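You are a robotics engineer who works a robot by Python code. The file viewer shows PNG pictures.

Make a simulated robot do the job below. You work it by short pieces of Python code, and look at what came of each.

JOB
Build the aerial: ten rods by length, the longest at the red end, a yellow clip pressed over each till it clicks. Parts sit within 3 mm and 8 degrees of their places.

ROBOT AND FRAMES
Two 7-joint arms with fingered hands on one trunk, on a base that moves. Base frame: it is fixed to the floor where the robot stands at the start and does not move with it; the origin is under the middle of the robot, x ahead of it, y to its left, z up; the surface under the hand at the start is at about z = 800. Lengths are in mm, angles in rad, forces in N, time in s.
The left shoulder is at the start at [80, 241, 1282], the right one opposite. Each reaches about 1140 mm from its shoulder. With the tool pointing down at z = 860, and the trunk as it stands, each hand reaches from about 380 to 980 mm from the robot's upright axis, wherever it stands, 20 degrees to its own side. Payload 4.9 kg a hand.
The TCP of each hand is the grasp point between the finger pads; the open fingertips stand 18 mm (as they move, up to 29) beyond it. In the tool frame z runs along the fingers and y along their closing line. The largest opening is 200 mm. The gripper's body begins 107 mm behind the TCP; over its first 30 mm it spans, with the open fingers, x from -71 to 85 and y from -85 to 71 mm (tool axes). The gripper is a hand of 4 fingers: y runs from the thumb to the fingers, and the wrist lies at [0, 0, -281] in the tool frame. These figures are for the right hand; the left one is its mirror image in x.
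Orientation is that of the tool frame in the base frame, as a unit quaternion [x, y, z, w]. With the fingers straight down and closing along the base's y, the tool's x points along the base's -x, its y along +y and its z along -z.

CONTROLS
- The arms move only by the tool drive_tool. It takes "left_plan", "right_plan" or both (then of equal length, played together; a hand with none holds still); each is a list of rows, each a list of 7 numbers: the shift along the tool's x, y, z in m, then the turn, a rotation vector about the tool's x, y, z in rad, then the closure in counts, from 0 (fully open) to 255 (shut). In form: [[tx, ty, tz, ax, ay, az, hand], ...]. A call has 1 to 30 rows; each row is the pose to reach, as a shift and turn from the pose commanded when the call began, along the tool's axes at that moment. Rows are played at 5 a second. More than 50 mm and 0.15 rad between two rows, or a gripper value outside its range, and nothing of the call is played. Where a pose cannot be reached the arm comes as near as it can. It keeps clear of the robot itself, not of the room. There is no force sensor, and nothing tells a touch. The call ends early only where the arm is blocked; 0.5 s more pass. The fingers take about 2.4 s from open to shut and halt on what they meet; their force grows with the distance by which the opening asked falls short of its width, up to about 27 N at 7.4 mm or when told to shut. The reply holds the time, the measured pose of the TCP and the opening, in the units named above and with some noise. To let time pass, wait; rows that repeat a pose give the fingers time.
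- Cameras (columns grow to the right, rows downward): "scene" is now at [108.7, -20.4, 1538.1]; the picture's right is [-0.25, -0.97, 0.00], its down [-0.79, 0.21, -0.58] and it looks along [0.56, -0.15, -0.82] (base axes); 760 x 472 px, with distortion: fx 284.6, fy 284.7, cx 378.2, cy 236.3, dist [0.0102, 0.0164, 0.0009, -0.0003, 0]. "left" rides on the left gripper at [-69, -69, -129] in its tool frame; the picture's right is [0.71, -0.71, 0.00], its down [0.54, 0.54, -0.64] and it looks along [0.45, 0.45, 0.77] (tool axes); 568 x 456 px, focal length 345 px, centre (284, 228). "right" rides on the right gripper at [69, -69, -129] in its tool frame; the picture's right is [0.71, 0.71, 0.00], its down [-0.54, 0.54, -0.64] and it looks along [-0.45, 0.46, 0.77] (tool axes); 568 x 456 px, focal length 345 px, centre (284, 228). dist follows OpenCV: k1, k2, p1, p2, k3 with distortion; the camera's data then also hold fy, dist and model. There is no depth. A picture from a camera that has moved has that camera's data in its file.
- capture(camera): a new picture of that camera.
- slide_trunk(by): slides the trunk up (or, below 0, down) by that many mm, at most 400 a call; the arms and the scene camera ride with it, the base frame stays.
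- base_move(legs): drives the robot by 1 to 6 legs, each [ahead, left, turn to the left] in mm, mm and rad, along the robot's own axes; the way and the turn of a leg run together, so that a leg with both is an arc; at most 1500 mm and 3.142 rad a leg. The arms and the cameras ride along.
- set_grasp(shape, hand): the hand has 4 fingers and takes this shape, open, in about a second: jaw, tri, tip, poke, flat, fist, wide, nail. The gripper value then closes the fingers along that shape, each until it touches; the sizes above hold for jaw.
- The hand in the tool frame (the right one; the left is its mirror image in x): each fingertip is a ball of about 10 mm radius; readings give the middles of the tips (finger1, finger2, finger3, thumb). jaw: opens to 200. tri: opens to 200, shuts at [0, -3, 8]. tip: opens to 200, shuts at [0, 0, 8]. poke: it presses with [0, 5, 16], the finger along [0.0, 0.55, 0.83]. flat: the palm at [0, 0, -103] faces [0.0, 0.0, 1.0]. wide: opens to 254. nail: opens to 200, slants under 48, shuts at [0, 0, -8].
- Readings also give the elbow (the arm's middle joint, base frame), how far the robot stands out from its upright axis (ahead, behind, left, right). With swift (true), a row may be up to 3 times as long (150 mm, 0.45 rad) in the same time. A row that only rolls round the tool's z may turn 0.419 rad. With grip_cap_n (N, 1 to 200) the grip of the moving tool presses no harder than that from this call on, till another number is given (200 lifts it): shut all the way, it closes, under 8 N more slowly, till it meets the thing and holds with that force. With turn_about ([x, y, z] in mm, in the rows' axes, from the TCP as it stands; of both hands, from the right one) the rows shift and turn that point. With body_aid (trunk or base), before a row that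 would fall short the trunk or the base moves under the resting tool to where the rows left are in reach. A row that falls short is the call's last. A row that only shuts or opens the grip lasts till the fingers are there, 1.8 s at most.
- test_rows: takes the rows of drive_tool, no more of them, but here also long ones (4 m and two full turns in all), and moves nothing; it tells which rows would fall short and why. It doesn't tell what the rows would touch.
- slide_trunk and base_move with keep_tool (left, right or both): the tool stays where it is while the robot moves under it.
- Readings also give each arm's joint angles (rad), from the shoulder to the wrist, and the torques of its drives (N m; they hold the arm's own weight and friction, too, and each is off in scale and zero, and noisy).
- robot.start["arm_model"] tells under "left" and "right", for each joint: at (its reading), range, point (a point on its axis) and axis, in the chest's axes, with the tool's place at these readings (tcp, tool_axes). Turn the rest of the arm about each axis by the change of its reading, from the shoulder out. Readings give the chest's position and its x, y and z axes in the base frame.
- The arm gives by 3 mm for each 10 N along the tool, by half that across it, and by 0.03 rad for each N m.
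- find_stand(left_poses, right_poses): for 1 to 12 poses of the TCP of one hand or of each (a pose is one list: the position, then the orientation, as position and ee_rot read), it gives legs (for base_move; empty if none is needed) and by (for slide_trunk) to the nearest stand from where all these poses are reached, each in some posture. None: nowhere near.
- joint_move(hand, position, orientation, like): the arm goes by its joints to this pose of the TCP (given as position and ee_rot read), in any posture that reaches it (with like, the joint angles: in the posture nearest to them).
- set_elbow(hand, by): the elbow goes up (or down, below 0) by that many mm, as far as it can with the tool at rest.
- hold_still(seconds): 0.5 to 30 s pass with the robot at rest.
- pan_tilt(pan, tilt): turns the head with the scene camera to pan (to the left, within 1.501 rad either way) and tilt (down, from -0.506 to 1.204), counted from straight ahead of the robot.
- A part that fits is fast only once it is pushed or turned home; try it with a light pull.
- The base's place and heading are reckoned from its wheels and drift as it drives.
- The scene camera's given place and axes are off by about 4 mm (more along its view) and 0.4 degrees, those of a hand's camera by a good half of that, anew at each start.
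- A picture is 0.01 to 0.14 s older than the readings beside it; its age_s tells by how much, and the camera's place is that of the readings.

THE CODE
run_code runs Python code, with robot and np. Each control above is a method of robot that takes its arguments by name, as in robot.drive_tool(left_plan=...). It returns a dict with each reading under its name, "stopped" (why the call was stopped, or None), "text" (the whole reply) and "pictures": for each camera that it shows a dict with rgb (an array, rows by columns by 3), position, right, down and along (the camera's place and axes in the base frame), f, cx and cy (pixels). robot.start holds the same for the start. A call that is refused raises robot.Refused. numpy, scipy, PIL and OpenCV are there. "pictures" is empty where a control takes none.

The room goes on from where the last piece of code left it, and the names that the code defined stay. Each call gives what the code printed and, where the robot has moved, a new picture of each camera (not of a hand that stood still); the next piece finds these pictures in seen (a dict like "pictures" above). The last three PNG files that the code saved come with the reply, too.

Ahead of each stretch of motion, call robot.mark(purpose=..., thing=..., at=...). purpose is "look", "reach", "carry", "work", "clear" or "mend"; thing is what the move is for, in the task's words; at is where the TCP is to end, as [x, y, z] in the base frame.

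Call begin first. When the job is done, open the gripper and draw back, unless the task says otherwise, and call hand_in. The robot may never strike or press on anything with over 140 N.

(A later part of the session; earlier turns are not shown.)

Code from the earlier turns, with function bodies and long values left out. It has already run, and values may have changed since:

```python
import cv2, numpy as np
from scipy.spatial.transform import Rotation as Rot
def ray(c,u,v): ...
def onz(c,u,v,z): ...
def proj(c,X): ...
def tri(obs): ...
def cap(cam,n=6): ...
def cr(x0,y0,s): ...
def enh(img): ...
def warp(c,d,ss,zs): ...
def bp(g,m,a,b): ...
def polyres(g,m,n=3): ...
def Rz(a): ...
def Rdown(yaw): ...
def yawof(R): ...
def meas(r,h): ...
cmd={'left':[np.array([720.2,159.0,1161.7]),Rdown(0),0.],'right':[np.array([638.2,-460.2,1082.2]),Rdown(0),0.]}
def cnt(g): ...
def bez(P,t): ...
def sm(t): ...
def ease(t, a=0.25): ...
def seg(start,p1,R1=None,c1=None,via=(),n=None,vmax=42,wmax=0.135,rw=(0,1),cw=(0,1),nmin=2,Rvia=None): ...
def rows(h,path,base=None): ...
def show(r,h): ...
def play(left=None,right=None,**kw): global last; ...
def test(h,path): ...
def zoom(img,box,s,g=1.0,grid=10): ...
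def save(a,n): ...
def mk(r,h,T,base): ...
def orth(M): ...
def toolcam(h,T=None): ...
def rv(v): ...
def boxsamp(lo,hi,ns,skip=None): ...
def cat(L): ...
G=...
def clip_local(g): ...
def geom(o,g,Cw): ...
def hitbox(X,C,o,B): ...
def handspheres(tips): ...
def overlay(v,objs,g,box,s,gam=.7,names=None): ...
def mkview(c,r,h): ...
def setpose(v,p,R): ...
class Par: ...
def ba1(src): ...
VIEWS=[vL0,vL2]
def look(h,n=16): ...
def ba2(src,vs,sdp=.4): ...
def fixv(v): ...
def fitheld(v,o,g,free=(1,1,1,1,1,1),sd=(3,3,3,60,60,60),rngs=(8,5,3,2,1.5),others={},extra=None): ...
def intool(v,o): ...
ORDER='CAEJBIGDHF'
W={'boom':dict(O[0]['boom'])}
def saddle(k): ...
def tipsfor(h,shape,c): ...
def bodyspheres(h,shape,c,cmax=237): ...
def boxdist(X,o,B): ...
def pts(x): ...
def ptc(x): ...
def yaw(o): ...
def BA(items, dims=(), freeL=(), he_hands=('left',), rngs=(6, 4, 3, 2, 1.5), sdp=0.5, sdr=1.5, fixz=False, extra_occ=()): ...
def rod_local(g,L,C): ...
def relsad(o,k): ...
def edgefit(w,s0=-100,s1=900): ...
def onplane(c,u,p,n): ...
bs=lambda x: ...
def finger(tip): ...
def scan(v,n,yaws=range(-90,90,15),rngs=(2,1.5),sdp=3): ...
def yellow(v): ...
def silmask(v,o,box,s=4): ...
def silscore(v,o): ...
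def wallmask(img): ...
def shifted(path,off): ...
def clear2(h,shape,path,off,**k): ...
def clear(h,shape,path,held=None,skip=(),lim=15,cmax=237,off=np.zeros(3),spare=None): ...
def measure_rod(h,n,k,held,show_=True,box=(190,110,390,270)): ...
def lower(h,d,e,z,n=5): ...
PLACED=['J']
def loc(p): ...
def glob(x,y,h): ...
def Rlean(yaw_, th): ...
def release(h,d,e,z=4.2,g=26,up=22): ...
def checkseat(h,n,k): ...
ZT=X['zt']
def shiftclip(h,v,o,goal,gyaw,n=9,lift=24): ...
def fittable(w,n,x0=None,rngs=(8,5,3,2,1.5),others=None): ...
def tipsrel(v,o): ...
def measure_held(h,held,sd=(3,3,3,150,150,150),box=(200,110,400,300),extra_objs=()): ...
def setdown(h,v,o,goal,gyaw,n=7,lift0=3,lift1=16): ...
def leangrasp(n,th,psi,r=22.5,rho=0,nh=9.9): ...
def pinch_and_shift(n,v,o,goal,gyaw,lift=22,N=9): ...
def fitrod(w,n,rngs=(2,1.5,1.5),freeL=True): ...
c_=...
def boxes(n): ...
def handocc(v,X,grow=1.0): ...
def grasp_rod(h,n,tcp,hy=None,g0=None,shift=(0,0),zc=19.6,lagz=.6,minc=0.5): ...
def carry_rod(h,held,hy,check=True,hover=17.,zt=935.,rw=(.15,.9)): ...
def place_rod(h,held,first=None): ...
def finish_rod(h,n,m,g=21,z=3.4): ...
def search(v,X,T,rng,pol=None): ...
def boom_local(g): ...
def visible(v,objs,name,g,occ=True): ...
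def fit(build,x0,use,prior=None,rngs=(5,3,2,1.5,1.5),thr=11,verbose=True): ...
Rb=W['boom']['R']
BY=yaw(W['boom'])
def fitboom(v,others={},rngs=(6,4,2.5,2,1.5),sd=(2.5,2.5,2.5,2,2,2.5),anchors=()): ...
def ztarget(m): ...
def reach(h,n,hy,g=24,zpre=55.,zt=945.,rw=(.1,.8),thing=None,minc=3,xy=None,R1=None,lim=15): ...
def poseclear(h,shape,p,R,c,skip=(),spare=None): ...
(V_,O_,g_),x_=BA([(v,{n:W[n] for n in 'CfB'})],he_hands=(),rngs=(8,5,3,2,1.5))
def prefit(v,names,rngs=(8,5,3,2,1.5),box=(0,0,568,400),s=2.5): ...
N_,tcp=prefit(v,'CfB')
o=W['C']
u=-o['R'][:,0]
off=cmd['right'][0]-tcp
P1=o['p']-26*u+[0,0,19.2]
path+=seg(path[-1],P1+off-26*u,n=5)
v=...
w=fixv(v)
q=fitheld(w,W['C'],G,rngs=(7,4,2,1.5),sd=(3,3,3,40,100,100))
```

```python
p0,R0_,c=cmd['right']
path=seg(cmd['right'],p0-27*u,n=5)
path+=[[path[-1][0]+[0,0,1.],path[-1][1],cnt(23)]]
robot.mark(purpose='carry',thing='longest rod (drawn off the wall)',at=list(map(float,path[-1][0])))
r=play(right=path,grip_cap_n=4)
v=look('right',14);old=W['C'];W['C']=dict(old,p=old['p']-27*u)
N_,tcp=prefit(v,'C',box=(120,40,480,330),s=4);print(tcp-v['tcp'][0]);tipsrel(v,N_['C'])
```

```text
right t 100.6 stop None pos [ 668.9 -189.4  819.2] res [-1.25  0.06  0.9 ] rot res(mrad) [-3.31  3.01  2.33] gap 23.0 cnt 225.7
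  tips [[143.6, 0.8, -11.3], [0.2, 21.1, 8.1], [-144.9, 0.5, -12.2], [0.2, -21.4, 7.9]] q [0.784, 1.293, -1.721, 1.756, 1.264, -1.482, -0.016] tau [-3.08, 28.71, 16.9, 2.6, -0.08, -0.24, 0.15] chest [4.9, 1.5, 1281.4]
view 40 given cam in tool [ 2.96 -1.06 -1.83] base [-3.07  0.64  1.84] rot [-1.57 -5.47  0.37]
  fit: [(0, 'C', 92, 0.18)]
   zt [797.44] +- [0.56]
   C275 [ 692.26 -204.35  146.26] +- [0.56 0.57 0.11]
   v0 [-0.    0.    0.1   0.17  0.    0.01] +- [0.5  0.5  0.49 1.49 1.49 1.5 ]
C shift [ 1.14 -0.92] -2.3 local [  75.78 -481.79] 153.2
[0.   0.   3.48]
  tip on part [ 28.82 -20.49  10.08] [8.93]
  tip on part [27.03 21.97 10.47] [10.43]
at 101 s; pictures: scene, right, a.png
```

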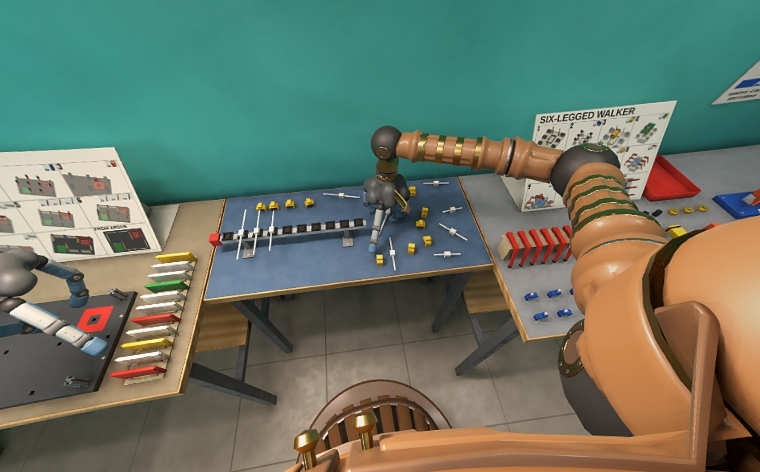

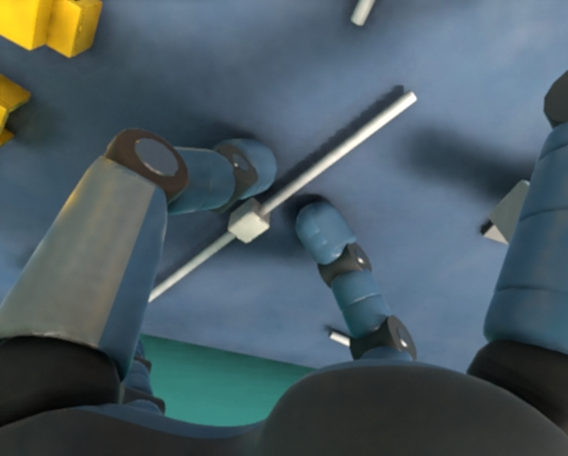

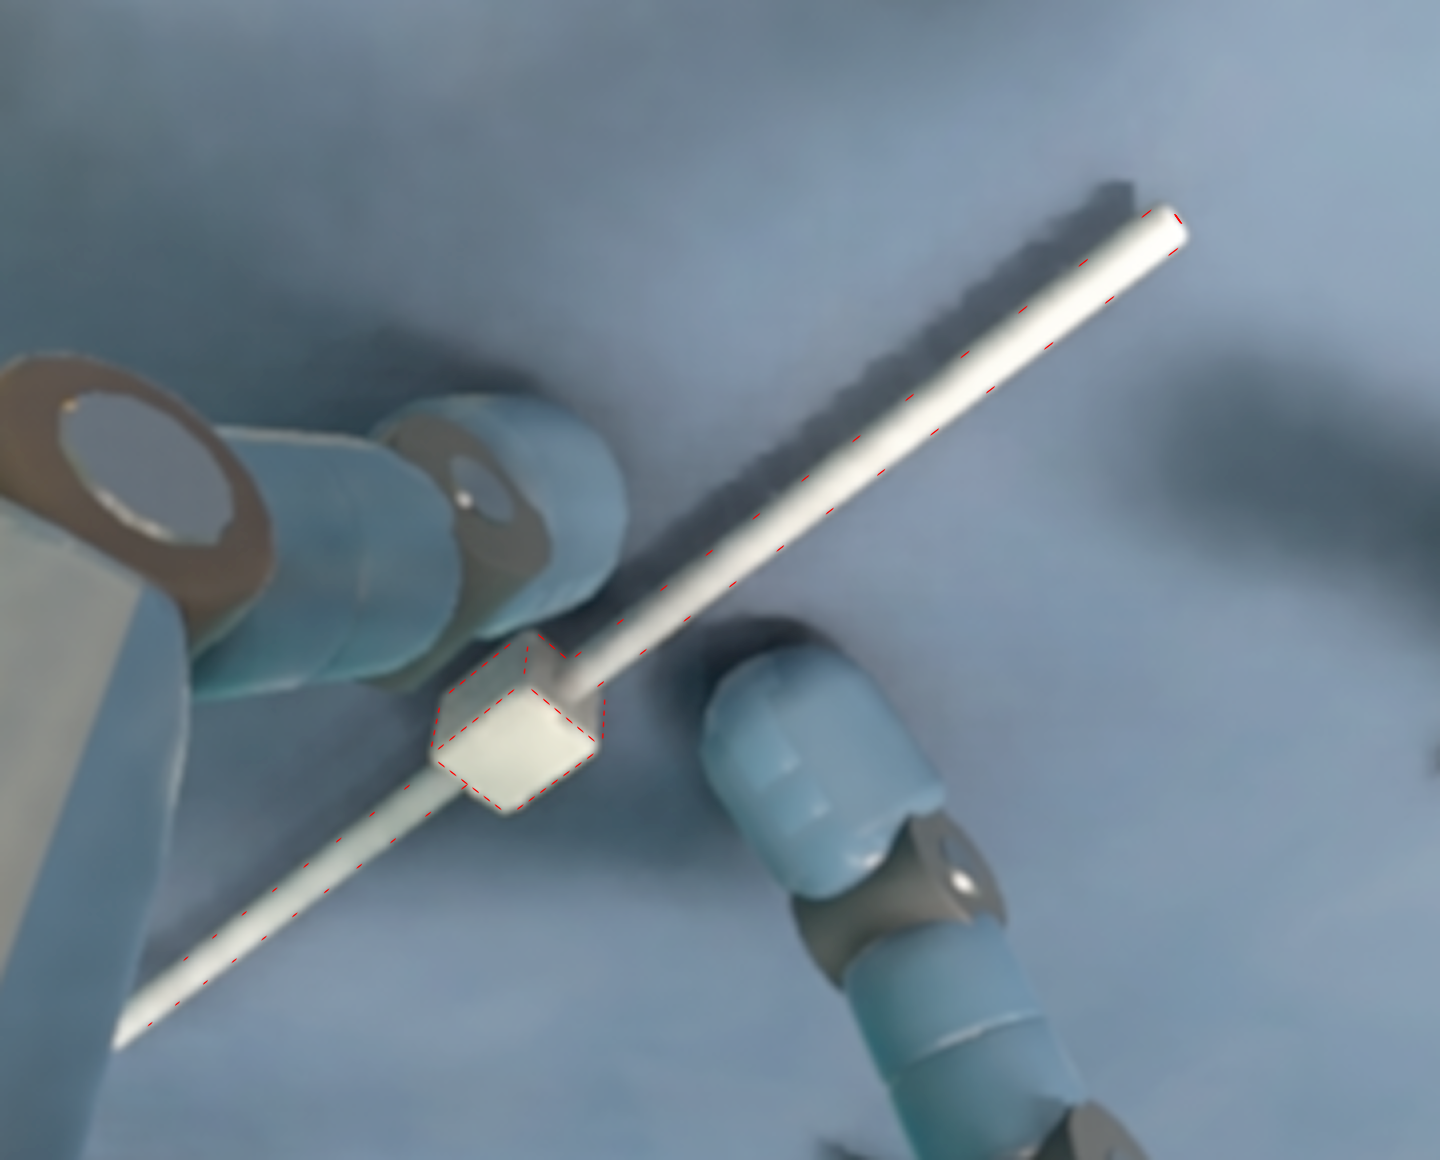

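```python
W['C']=N_['C']
def grasp_rod(h,n,tcp,hy=None,g0=None,shift=(0,0),zc=19.6,lagz=.6,minc=0.5,via=20,N=5):
    o=W[n];off=cmd[h][0]-tcp;goal=o['p']+o['R']@[shift[0],shift[1],0]+[0,0,zc]
    cur=yawof(cmd[h][1]);hy=yaw(o) if hy is None else hy;hy=cur+(hy-cur+90)%180-90
    path=seg(cmd[h],goal+off-[0,0,lagz],Rdown(hy),None if g0 is None else cnt(g0),via=[goal+off+[0,0,via]] if via else [],n=N,rw=(0,.6),cw=(0,.3))
    if clear(h,'tip',path,off=off)<minc:print('not run');return None,None
    path+=[[path[-1][0],path[-1][1],cnt(11)]]*2
    robot.mark(purpose='reach',thing='rod (%d mm)'%round(o['L']),at=list(map(float,goal)))
    r=play(**{h:path},grip_cap_n=200)
    v=look(h);w=fixv(v);dz=(tcp-(cmd[h][0]-off))
    o2=dict(o,p=o['p']+(v['tcp'][0]-goal)*[0,0,1])
    q=fitheld(w,o2,G,rngs=(7,4,2,1.5),sd=(3,3,1.5,40,40,100));print(n,'moved',q['p']-o2['p'],Rot.from_matrix(o['R'].T@q['R']).as_euler('ZYX',degrees=True),'in tool',intool(v,q)[0]);tipsrel(v,q)
    save(overlay(w,{n:q},G,(170,100,400,290),4,.8),'a.png');W[n]=q
    return v,(n,*intool(v,q))
v,held=grasp_rod('right','C',tcp,via=0,N=4,zc=19.8)
```

```text
right rows 4 clearance {'table': (1.2, 3, (0, 21, 8)), 'C': (4.3, 2, (0, 21, 8)), 'j': (13.2, 0, (146, 0, -11)), 'wall': (7.4, 3, (-146, 0, -11))}
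right t 102.6 stop None pos [ 693.1 -204.7  818.3] res [-0.41 -0.29  2.56] rot res(mrad) [-1.91  0.58  0.44] gap 14.6 cnt 241.0
  tips [[137.4, -0.1, -6.1], [-0.3, 13.9, 6.3], [-138.1, 0.5, -7.3], [0.3, -13.9, 7.1]] q [0.778, 1.288, -1.702, 1.681, 1.274, -1.475, -0.047] tau [-4.15, 28.76, 16.58, 2.98, 0.03, -0.13, 0.21] chest [4.8, 1.3, 1281.4]
view 41 given cam in tool [ 3.64  0.27 -1.31] base [-2.88  2.25  1.31] rot [1.95 1.21 1.37]
  fit: [(0, 'o', 70, 0.16)]
C moved [1.6  0.09 0.56] [0.58 0.38 0.18] in tool [-0.37  0.82 19.24]
  tip on part [ -0.13 -13.06  12.95] [-4.01]
  tip on part [ 0.74 14.73 12.13] [-2.34]
at 103 s; pictures: scene, right, a.png
```

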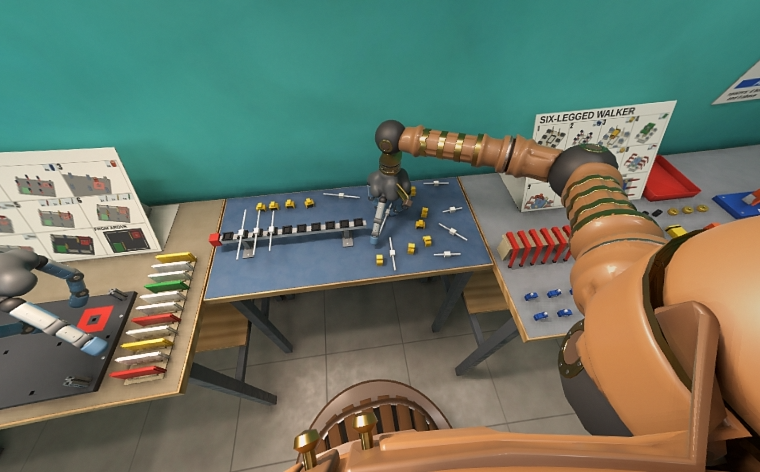

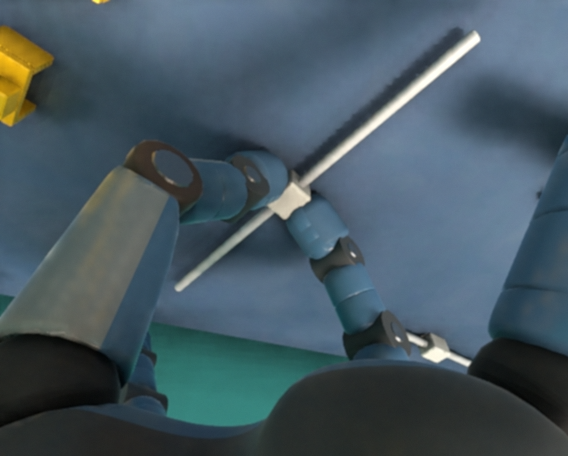

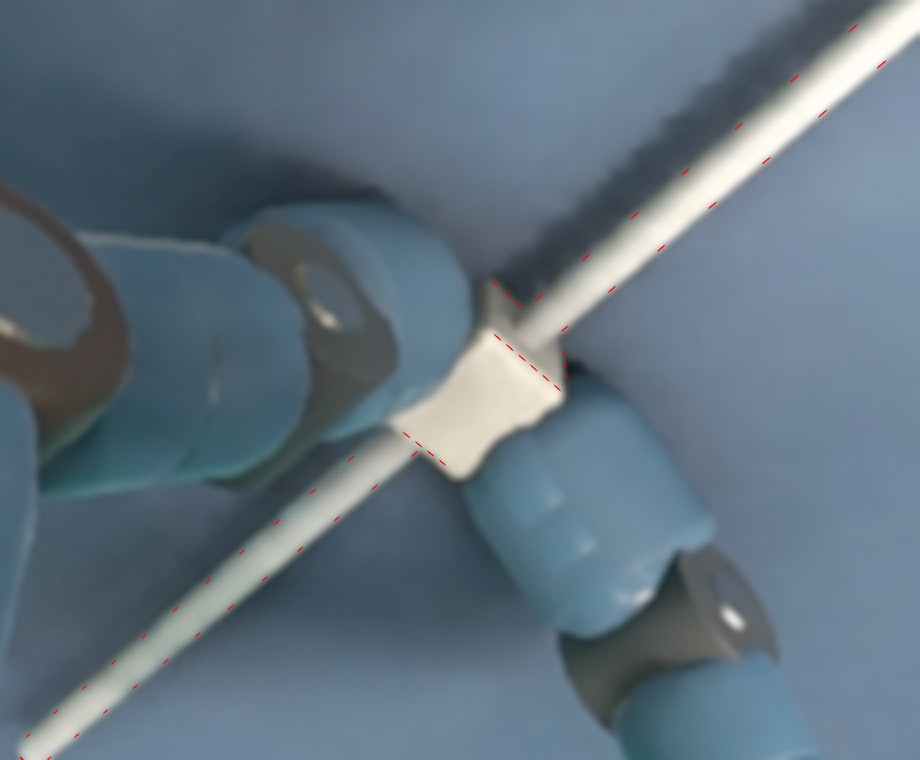

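```python
t=robot.test_rows(right_plan=rows('right',[[cmd['right'][0]+[0,0,120],cmd['right'][1],cmd['right'][2]],[saddle(1)+[0,0,90],Rdown(BY),cmd['right'][2]],[saddle(1)+[0,0,18],Rdown(BY),cmd['right'][2]]]))
print(t['text'][:400])
```

```text
every row is in reach
right fingertips at the last pose, as now bent (base frame): [[537.0, 300.0, 892.0], [675.0, 298.0, 880.0], [810.0, 267.0, 893.0], [672.0, 270.0, 879.0]]
at 103 s; pictures: scene
```

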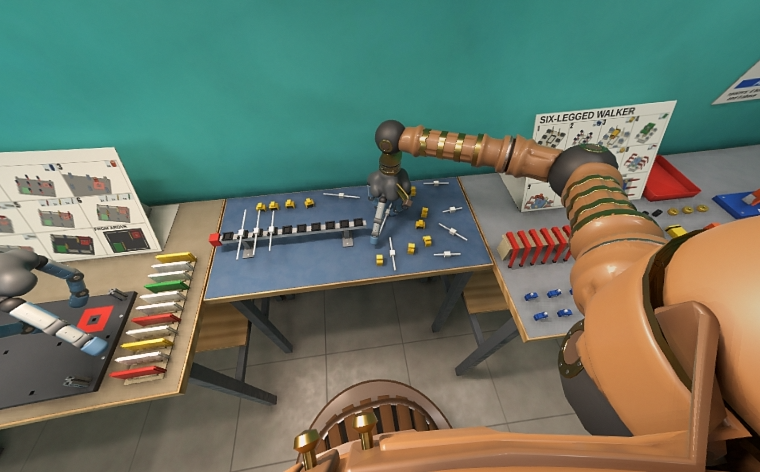

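```python
ok=carry_rod('right',held,BY,True)
if ok:m=place_rod('right',held)
```

```text
right rows 20 clearance {'wall': (6.6, 3, (-146, 0, -11)), 'table': (1.7, 0, (0, 0, 12)), 'A': (14.3, 19, (0, -17, 8))}
right t 103.7 stop None pos [ 691.2 -204.   839.6] res [-2.31  0.41  1.86] rot res(mrad) [0.   0.   0.44] gap 13.7 cnt 241.0
  tips [[116.0, 0.0, 6.3], [0.0, 13.4, 6.7], [-115.9, -0.3, 5.7], [0.3, -13.9, 7.1]] q [0.78, 1.318, -1.686, 1.703, 1.304, -1.491, -0.035] tau [-3.24, 29.78, 17.15, 1.6, -0.06, -0.29, 0.02] chest [5.0, 1.4, 1281.3]
view 42 given cam in tool [0.56 0.46 0.1 ] base [-0.21  0.69 -0.1 ] rot [ 1.92  1.31 -0.1 ]
  fit: [(0, 'o', 67, 0.16)]
in tool [-0.67  1.78 20.36] was [-0.37  0.82 19.24]
right t 107.6 stop None pos [673.9 282.4 904.4] res [-1.38 -0.19  1.45] rot res(mrad) [-2.13 -1.86 -1.03] gap 13.8 cnt 241.0
  tips [[115.4, -0.4, 6.4], [0.0, 13.4, 6.7], [-114.6, -0.2, 6.2], [0.3, -13.9, 7.1]] q [-0.234, 1.419, -1.539, 1.016, 1.421, -1.517, -0.187] tau [-2.84, 38.44, 14.92, 0.37, -0.17, -0.23, 0.11] chest [4.8, 5.3, 1281.8]
view 43 given cam in tool [ 0.49  0.88 -2.02] base [-0.37  0.94  2.02] rot [ 0.65  0.   -1.28]
  boom fit 100 0.09 correction [-2.67  0.2   4.32  0.79 -0.82 -0.12]
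  fit: [(0, 'o', 67, 0.22)]
C rel saddle [-3.55  0.   21.94] [-0.42  0.59  0.1 ] in tool [-0.49  0.98 20.07] tips y -0.25
right t 108.7 stop None pos [677.7 282.8 889.1] res [-1.09  0.64  2.09] rot res(mrad) [-3.99  0.25 -0.39] gap 14.2 cnt 241.0
  tips [[115.4, -0.4, 6.4], [0.0, 13.4, 6.7], [-114.6, -0.2, 6.2], [0.3, -13.9, 7.1]] q [-0.243, 1.4, -1.541, 0.988, 1.408, -1.501, -0.211] tau [-3.77, 37.39, 15.01, 0.61, -0.16, 0.02, 0.02] chest [4.9, 5.6, 1281.8]
view 44 given cam in tool [ 2.33 -0.07  0.46] base [-2.32  0.21 -0.46] rot [ 1.52 -0.99  1.92]
  boom fit 96 0.1 correction [-3.34 -0.08  3.51  0.66 -0.83  0.1 ]
  fit: [(0, 'o', 68, 0.19)]
C rel saddle [-0.51  0.33  5.78] [0.25 0.85 0.22] in tool [-0.5   0.83 20.11] tips y -0.25
at 109 s; pictures: scene, right, a.png
```

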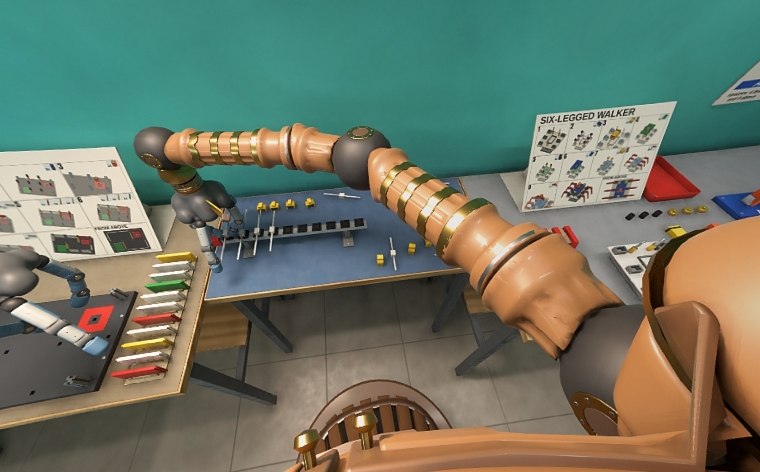

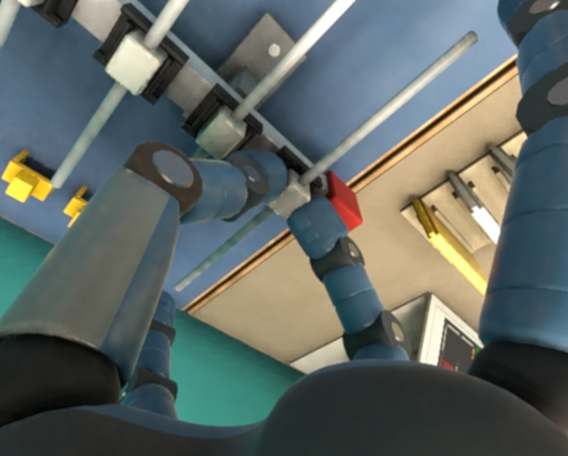

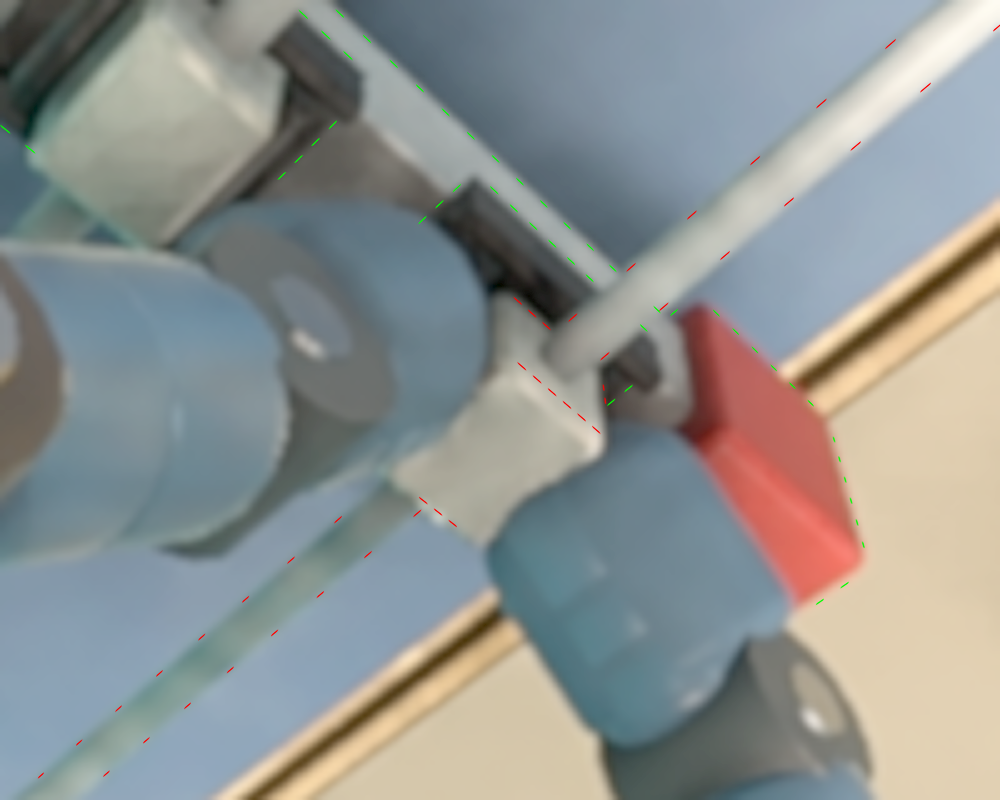

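```python
m[2][:2]*=.7;print(ztarget(m));print(finish_rod('right','C',m,g=21,z=max(ztarget(m),2.4)))
```

```text
2.190153910993569
right t 111.2 stop None pos [676.9 282.5 905.4] res [-2.22  0.62 -0.22] rot res(mrad) [-4.12 -1.74  3.95] gap 20.8 cnt 228.2
  tips [[144.7, -0.1, -11.5], [-0.1, 20.5, 7.7], [-144.4, 0.3, -10.9], [-0.1, -20.9, 8.4]] q [-0.239, 1.415, -1.524, 1.002, 1.41, -1.525, -0.206] tau [-3.18, 38.58, 14.7, 0.46, -0.04, -0.35, 0.1] chest [4.8, 5.6, 1281.7]
view 45 given cam in tool [ 1.18  0.85 -2.2 ] base [-1.06  1.    2.19] rot [ 2.61 -1.04 -1.02]
  boom fit 102 0.1 correction [-2.1   0.49  5.25  0.47 -0.95 -0.41]
  fit: [(0, 'o', 74, 0.21)]
C seat [-0.15 -0.19  2.54] [0.04 0.43 1.48]
True
at 111 s; pictures: scene, right, a.png
```

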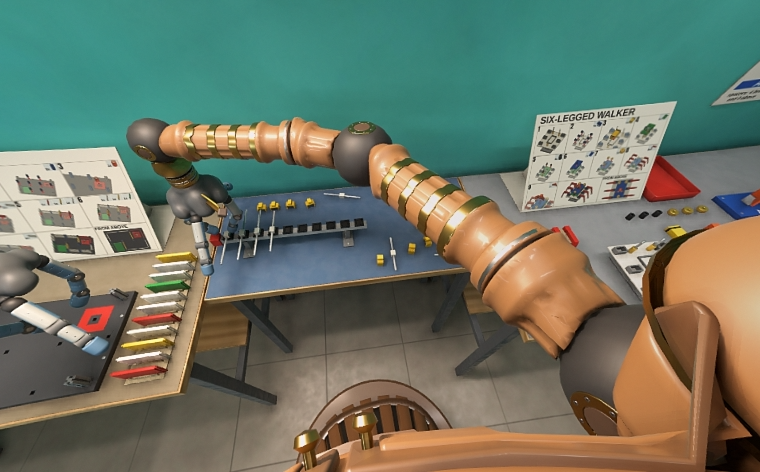

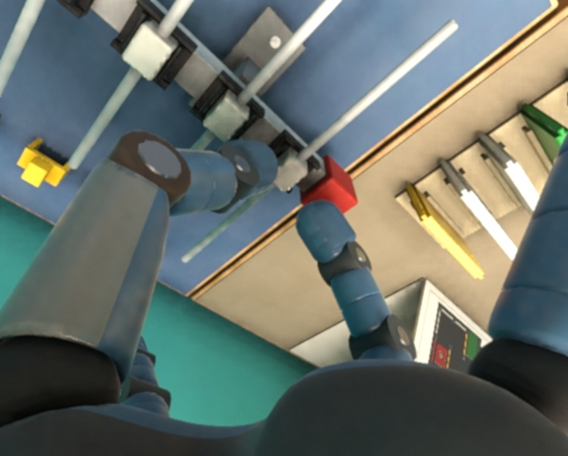

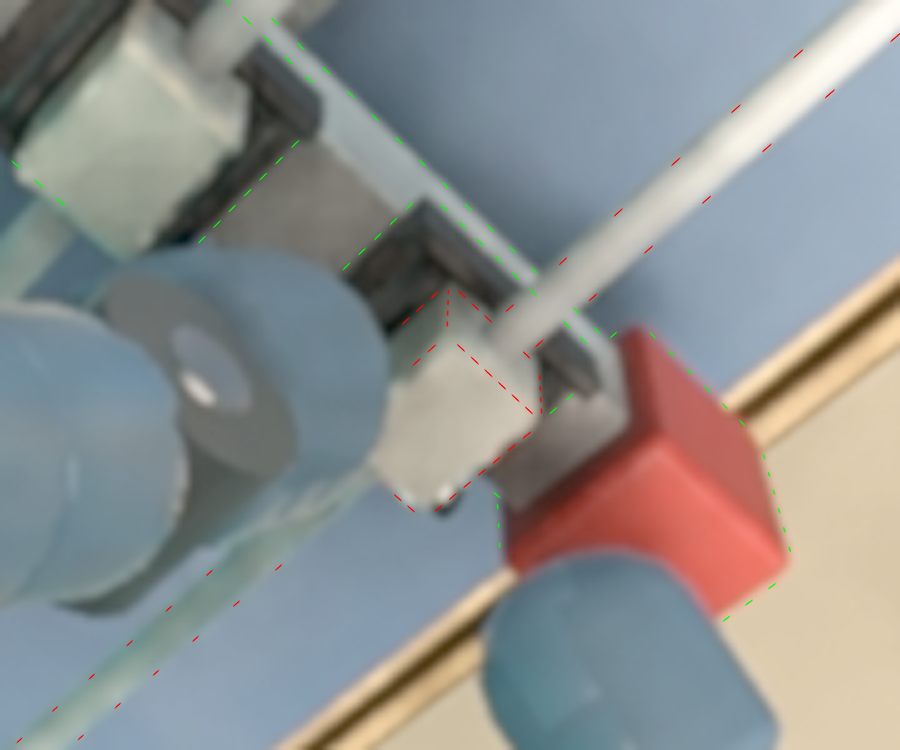

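```python
v=VIEWS[-1];w=fitboom(v,{m:W[m] for m in PLACED})
for n in 'CAE':
    o=fitheld(w,W[n],G,rngs=(4,3,2,1.5),sd=(2,2,2,30,60,60),others={**{m:W[m] for m in PLACED if m!=n},'boom':W['boom']});print(n,relsad(o,ORDER.index(n)+1))
save(zoom(v['rgb'],(90,0,370,230),5,.55),'a.png')
# rake poses for B
o=W['B'];print(loc(o['p']),yaw(o)-BY)
for hy in (-97,-105,-112):
  for r_ in (70,80,90):
    R=Rdown(hy);ey=R[:,1];tipf=o['p']+ey*(7+10+5);p=tipf-ey*r_+[0,0,19.3]
    print(hy,r_,np.round(loc(p)[:2]),np.round(loc(p-ey*r_)[:2]),poseclear('right','tip',p,R,cnt(2*r_-20),skip=()))
```

```text
boom fit 102 0.1 correction [-2.1   0.49  5.25  0.47 -0.95 -0.41]
  fit: [(0, 'o', 74, 0.21)]
C (array([-0.15, -0.19,  2.54]), array([0.04, 0.43, 1.48]))
  fit: [(0, 'o', 58, 0.19)]
A (array([-0.19,  0.14,  0.93]), array([-0.53, -0.94, -0.48]))
  fit: [(0, 'o', 59, 0.1)]
E (array([-0.81,  0.63,  3.33]), array([-0.  , -1.32, -1.52]))
[ 172.8  -335.75  -65.78] -105.75594623444525
-97 70 [ 125. -336.] [  55. -336.] {'wall': -4.2, 'table': 1.3, 'boom': 4.2, 'B': 4.1}
-97 80 [ 115. -336.] [  35. -336.] {'wall': 3.0, 'table': 1.3, 'boom': -8.5, 'B': 4.1}
-97 90 [ 105. -336.] [  15. -336.] {'wall': 11.4, 'table': 1.3, 'boom': -11.1, 'B': 4.1}
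-105 70 [ 125. -329.] [  56. -319.] {'wall': -3.8, 'table': 1.3, 'boom': 5.3, 'B': 4.7, 'c': 8.4}
-105 80 [ 115. -328.] [  36. -316.] {'wall': 3.4, 'table': 1.3, 'boom': -5.8, 'B': 4.7, 'c': 7.9}
-105 90 [ 105. -326.] [  16. -314.] {'wall': 11.7, 'table': 1.3, 'boom': -8.9, 'B': 4.7, 'c': 11.5}
-112 70 [ 126. -323.] [  59. -305.] {'wall': -2.7, 'table': 1.3, 'B': 4.9, 'c': 8.1}
-112 80 [ 117. -321.] [  40. -300.] {'wall': 4.3, 'table': 1.3, 'boom': 3.0, 'B': 4.9, 'c': 5.3}
-112 90 [ 107. -318.] [  20. -295.] {'table': 1.3, 'boom': -8.7, 'B': 4.9, 'c': 3.9}
at 111 s; pictures: a.png
```

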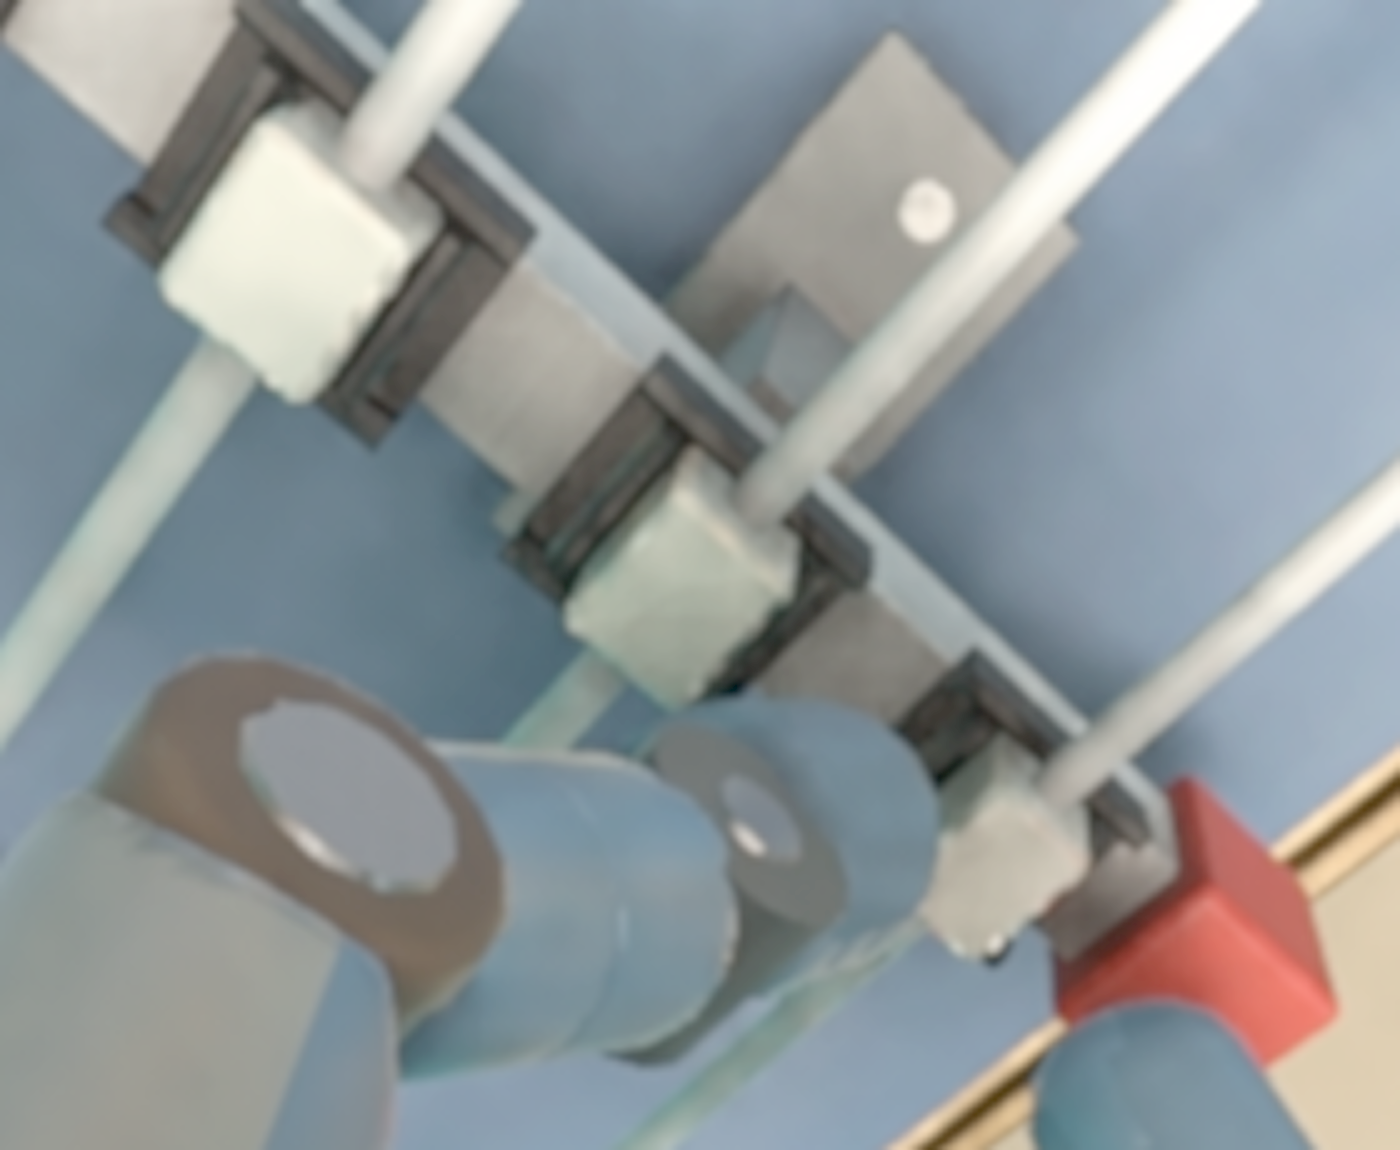

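```python
o=W['B']
def rakepose(o,hy,r_,gb):
    R=Rdown(hy);ey=R[:,1];return o['p']+ey*(17+gb-r_),R
for hy in (-112,-114,-116):
  for r_ in (76,78,80):
    p,R=rakepose(o,hy,r_,3.5)
    print(hy,r_,[poseclear('right','tip',p+[0,0,z],R,cnt(2*r_-20)) for z in (19.3,30,52)])
```

```text
-112 76 [{'wall': 2.8, 'table': 1.3, 'boom': 6.5, 'B': 3.4, 'c': 5.6}, {'wall': 2.8, 'boom': 8.6, 'B': 6.2, 'c': 11.6}, {'wall': 2.8}]
-112 78 [{'wall': 4.2, 'table': 1.3, 'boom': 4.0, 'B': 3.4, 'c': 5.4}, {'wall': 4.2, 'boom': 6.0, 'B': 6.2, 'c': 11.2}, {'wall': 4.2, 'boom': 10.5}]
-112 80 [{'wall': 5.7, 'table': 1.3, 'boom': 1.5, 'B': 3.4, 'c': 5.1}, {'wall': 5.7, 'boom': 3.6, 'B': 6.2, 'c': 10.9}, {'wall': 5.7, 'boom': 7.4}]
-114 76 [{'wall': 3.1, 'table': 1.3, 'boom': 7.8, 'B': 3.4, 'c': 6.2}, {'wall': 3.1, 'boom': 9.9, 'B': 6.2, 'c': 11.8}, {'wall': 3.1}]
-114 78 [{'wall': 4.6, 'table': 1.3, 'boom': 5.5, 'B': 3.4, 'c': 5.4}, {'wall': 4.6, 'boom': 7.4, 'B': 6.2, 'c': 11.0}, {'wall': 4.6, 'boom': 11.8}]
-114 80 [{'wall': 6.0, 'table': 1.3, 'boom': 3.0, 'B': 3.4, 'c': 4.9}, {'wall': 6.0, 'boom': 4.9, 'B': 6.2, 'c': 10.4}, {'wall': 6.0, 'boom': 8.8}]
-116 76 [{'wall': 3.6, 'table': 1.3, 'boom': 9.4, 'B': 3.4, 'c': 8.5}, {'wall': 3.6, 'boom': 11.5, 'B': 6.1}, {'wall': 3.6}]
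-116 78 [{'wall': 5.0, 'table': 1.3, 'boom': 7.1, 'B': 3.4, 'c': 7.2}, {'wall': 5.0, 'boom': 9.0, 'B': 6.1}, {'wall': 5.0}]
-116 80 [{'wall': 6.4, 'table': 1.3, 'boom': 4.6, 'B': 3.4, 'c': 6.1}, {'wall': 6.4, 'boom': 6.5, 'B': 6.1, 'c': 11.2}, {'wall': 6.4, 'boom': 10.4}]
at 111 s; pictures: none, as the robot has not moved
```

```python
p,R=rakepose(W['B'],-116,78,3.5)
v=reach('right','B',-116,g=136,zpre=56,xy=p[:2]-Rb[:2,0]*1.0,minc=3)
if v:
    print(v['tips'])
    w=fitboom(v,{m:W[m] for m in PLACED})
    N_,tcp=prefit(v,'Bcd',box=(0,0,568,456));print(tcp-v['tcp'][0])
```

```text
right rows 25 clearance {'A': (12.8, 0, (0, -20, 8)), 'C': (11.9, 0, (0, 20, 8)), 'wall': (6.0, 24, (0, 93, -58)), 'boom': (13.0, 24, (0, -85, -19))}
right t 116.7 stop None pos [753.5 -45.7 857.1] res [-2.29  0.72  0.17] rot res(mrad) [-2.12  3.39  2.94] gap 135.7 cnt 81.6
  tips [[146.0, -0.3, -13.2], [-0.3, 77.0, 8.9], [-145.9, -0.4, -13.3], [-0.2, -76.4, 9.9]] q [0.405, 1.297, -1.543, 1.401, 1.295, -1.55, 1.449] tau [-3.47, 32.36, 17.06, 2.79, -0.09, -0.17, 0.13] chest [4.1, 2.1, 1280.9]
view 46 given cam in tool [-0.27 -0.43 -2.79] base [-0.5  -0.04  2.79] rot [-0.63 -1.46 -2.18]
[[146.0, -0.3, -13.2], [-0.3, 77.0, 8.9], [-145.9, -0.4, -13.3], [-0.2, -76.4, 9.9]]
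  boom fit 3 0.02 correction [-0.89  0.43  0.34  0.01  0.02 -0.01]
  fit: [(0, 'B', 102, 0.09), (0, 'd', 42, 0.25)]
   zt [797.54] +- [0.66]
   B474 [ 805.42  -68.87 -112.58] +- [0.62 0.61 0.13]
   c222 [803.97 108.49  -8.24] +- [10. 10. 10.]
   d316 [793.14  42.67  10.69] +- [0.59 0.57 0.64]
   v0 [-0.   -0.    0.09  0.15 -0.14 -0.  ] +- [0.5  0.5  0.49 1.46 1.48 1.5 ]
B shift [-0.82  2.26] 0.1 local [ 171.71 -333.6 ] -105.6
c shift [0. 0.] 0.0 local [ 148.81 -157.73] -1.3
d shift [ 1.04 -0.79] 1.8 local [ 146.02 -224.38] 17.6
[0.   0.   3.38]
at 117 s; pictures: scene, right, a.png
```

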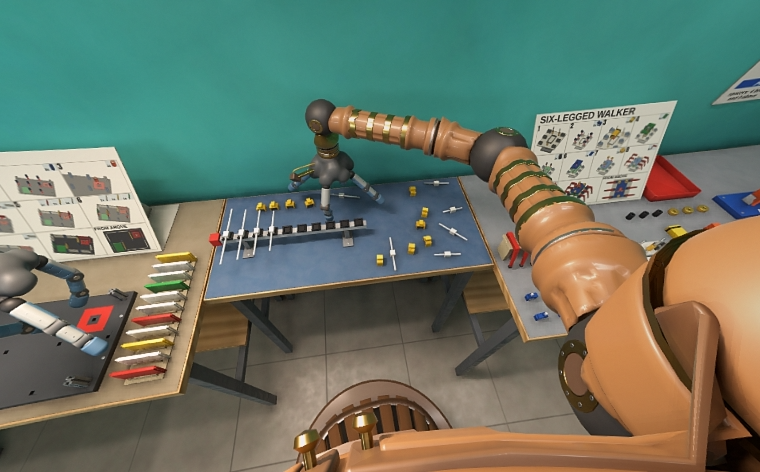

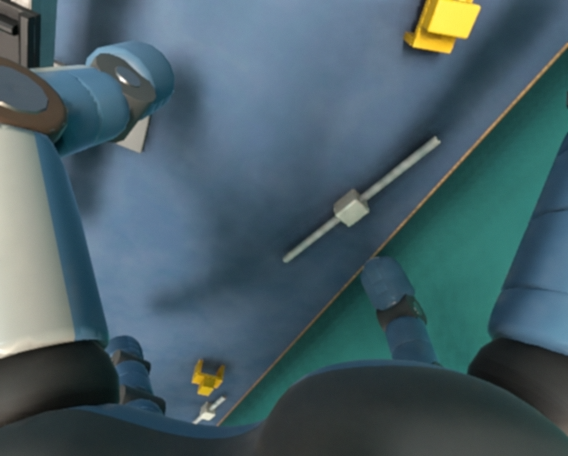

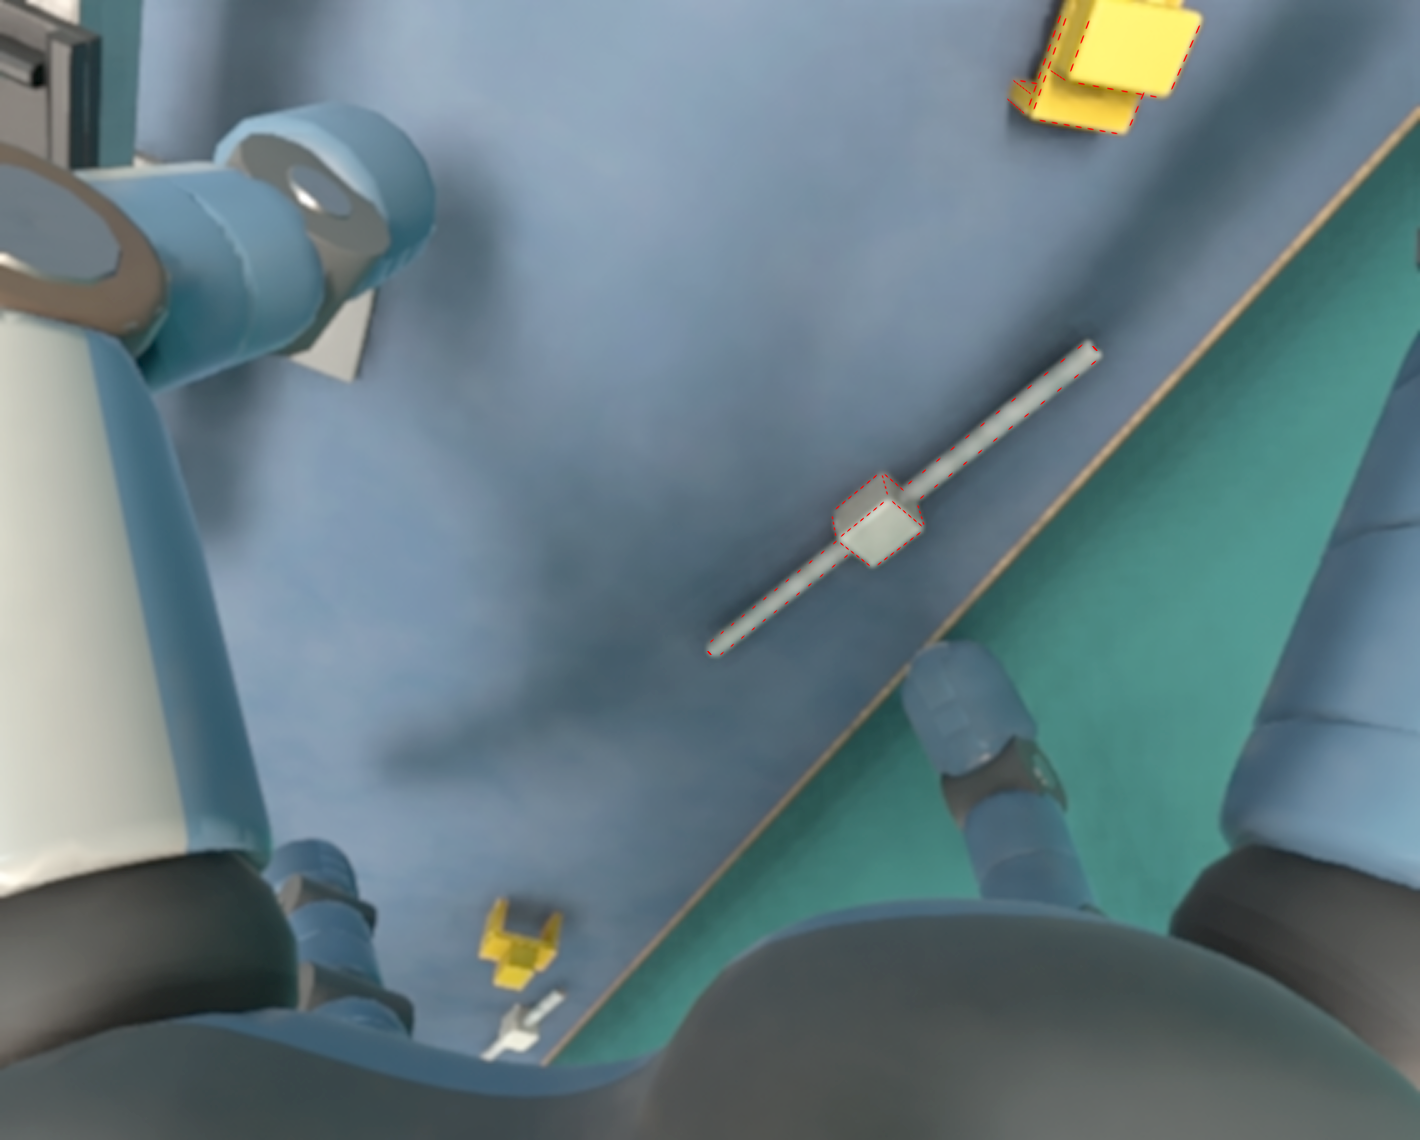

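```python
W['B']=N_['B'];W['d']=N_['d']
def rakeplan(h,n,tcp,hy,r_,gb,sweep,N=9,z0=21.2,z1=19.9):
    o=W[n];off=cmd[h][0]-tcp;R=Rdown(hy);ey=R[:,1];nn=o['R'][:,1]*np.sign(o['R'][:,1]@ey)
    ball=o['p']+nn*17+ey*gb;p=ball-ey*r_+[0,0,z0]
    down=seg(cmd[h],p+off-[0,0,.5],R,via=[p+off+[0,0,25]],n=5,rw=(0,.5))
    s=(r_-17-gb)-sweep;c0=cmd[h][2];cl=[]
    for i in range(1,N+1):
        t=i/N;f=np.clip((t-.2)/.65,0,1);f=f*f*(3-2*f)
        cl.append([p+off+ey*s*f+[0,0,(z1-z0)*f-.5],R,c0+(cnt(20)-c0)*t])
    return down,cl,off
down,cl,off=rakeplan('right','B',tcp,-115,77,3.5,30)
c1=clear('right','tip',down,off=off);c2=clear('right','tip',down+cl,off=off,skip=('B',))
print(loc(cl[-1][0]-off),poseclear('right','tip',cl[-1][0]-off,cl[-1][1],cnt(10),skip=('B',)))
if min(c1,c2)>2.5:
    robot.mark(purpose='reach',thing='rod (129 mm), swept off the wall',at=list(map(float,cl[-1][0]-off)))
    r=play(right=down+cl[:4],grip_cap_n=200)
    v=look('right',10);w=fixv(v);print(v['tips'])
```

```text
right rows 5 clearance {'wall': (4.7, 4, (0, 93, -58)), 'boom': (6.4, 4, (0, -92, -52)), 'B': (4.4, 4, (0, 78, 8)), 'c': (4.8, 4, (146, 0, -11)), 'table': (2.7, 4, (0, 78, 8))}
right rows 14 clearance {'wall': (1.0, 10, (0, 76, -49)), 'boom': (6.4, 4, (0, -92, -52)), 'c': (4.8, 5, (146, 0, -11)), 'table': (1.4, 11, (0, 32, 8))}
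[ 143.4  -323.62  -46.38] {'wall': 8.5, 'table': 1.4}
at 117 s; pictures: none, as the robot has not moved
```

```python
def rakeplan(h,n,tcp,hy,r_,gb,sweep,N=9,z0=21.2,z1=19.9,t0=.2):
    o=W[n];off=cmd[h][0]-tcp;R=Rdown(hy);ey=R[:,1];nn=o['R'][:,1]*np.sign(o['R'][:,1]@ey)
    ball=o['p']+nn*17+ey*gb;p=ball-ey*r_+[0,0,z0]
    down=seg(cmd[h],p+off-[0,0,.5],R,via=[p+off+[0,0,25]],n=5,rw=(0,.5))
    s=(r_-17-gb)-sweep;c0=cmd[h][2];cl=[]
    for i in range(1,N+1):
        t=i/N;f=np.clip((t-t0)/(1-t0),0,1)
        cl.append([p+off+ey*s*f+[0,0,(z1-z0)*t-.5],R,c0+(cnt(20)-c0)*t])
    return down,cl,off
down,cl,off=rakeplan('right','B',tcp,-115,77,3.5,33)
c1=clear('right','tip',down,off=off);c2=clear('right','tip',down+cl,off=off,skip=('B',))
if min(c1,c2)>2.5:
    robot.mark(purpose='reach',thing='rod (129 mm), swept off the wall',at=list(map(float,cl[-1][0]-off)))
    r=play(right=down+cl[:4],grip_cap_n=200)
    v=look('right',10);w=fixv(v);print(v['tips'])
```

```text
right rows 5 clearance {'wall': (4.7, 4, (0, 93, -58)), 'boom': (6.4, 4, (0, -92, -52)), 'B': (4.4, 4, (0, 78, 8)), 'c': (4.8, 4, (146, 0, -11)), 'table': (2.7, 4, (0, 78, 8))}
right rows 14 clearance {'wall': (4.7, 4, (0, 93, -58)), 'boom': (6.4, 4, (0, -92, -52)), 'c': (4.7, 5, (146, 0, -11)), 'table': (1.4, 13, (0, 20, 8))}
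right t 120.1 stop None pos [761.6 -47.7 818.1] res [-1.7   0.38  0.61] rot res(mrad) [-4.91  3.98 -1.16] gap 73.6 cnt 147.3
  tips [[139.5, 0.1, -7.6], [0.4, 29.3, -0.3], [-139.8, 0.0, -8.2], [0.1, -35.7, 2.6]] q [0.386, 1.262, -1.573, 1.335, 1.269, -1.499, 1.398] tau [-3.19, 33.67, 17.34, 2.57, 0.05, -0.26, 0.11] chest [5.4, 2.3, 1280.2]
view 47 given cam in tool [-0.13 -0.09 -2.68] base [-0.13 -0.07  2.68] rot [-0.5   1.19 -0.7 ]
[[139.5, 0.1, -7.6], [0.4, 29.3, -0.3], [-139.8, 0.0, -8.2], [0.1, -35.7, 2.6]]
at 120 s; pictures: scene, right
```

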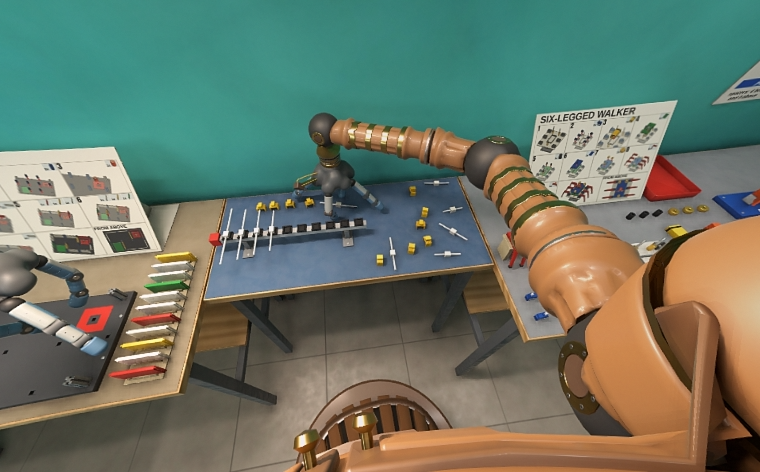

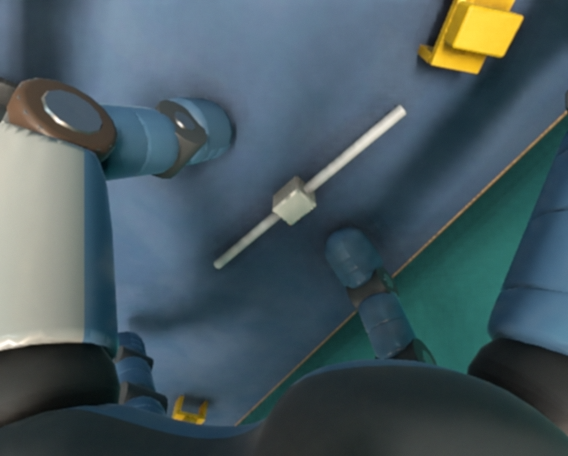

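```python
v=look('right',14);print(v['tips'])
old=W['B'];c_=onz(fixv(v),np.array([294,207]),797.5+13.5) if True else None
print(c_,loc(np.r_[c_[:2],ZT]))
W['B']=dict(old,p=np.r_[c_[:2],ZT],R=Rz(yaw(old)-3))
N_,tcp=prefit(v,'Bd',box=(100,0,568,400),s=3);print(tcp-v['tcp'][0]);tipsrel(v,N_['B'])
print(r['text'][:1500])
```

```text
view 48 given cam in tool [-0.14 -0.11 -2.72] base [-0.15 -0.07  2.72] rot [-0.45  1.25 -0.71]
[[139.5, 0.1, -7.6], [0.4, 29.3, -0.3], [-139.8, 0.0, -8.2], [0.1, -35.7, 2.6]]
Traceback (most recent call last):
  File "code91", line 2, in <module>
    old=W['B'];c_=onz(fixv(v),np.array([294,207]),797.5+13.5) if True else None
                  ~~~^^^^^^^^^^^^^^^^^^^^^^^^^^^^^^^^^^^^^^^^
TypeError: onz() missing 1 required positional argument: 'z'
at 120 s; pictures: none, as the robot has not moved
```

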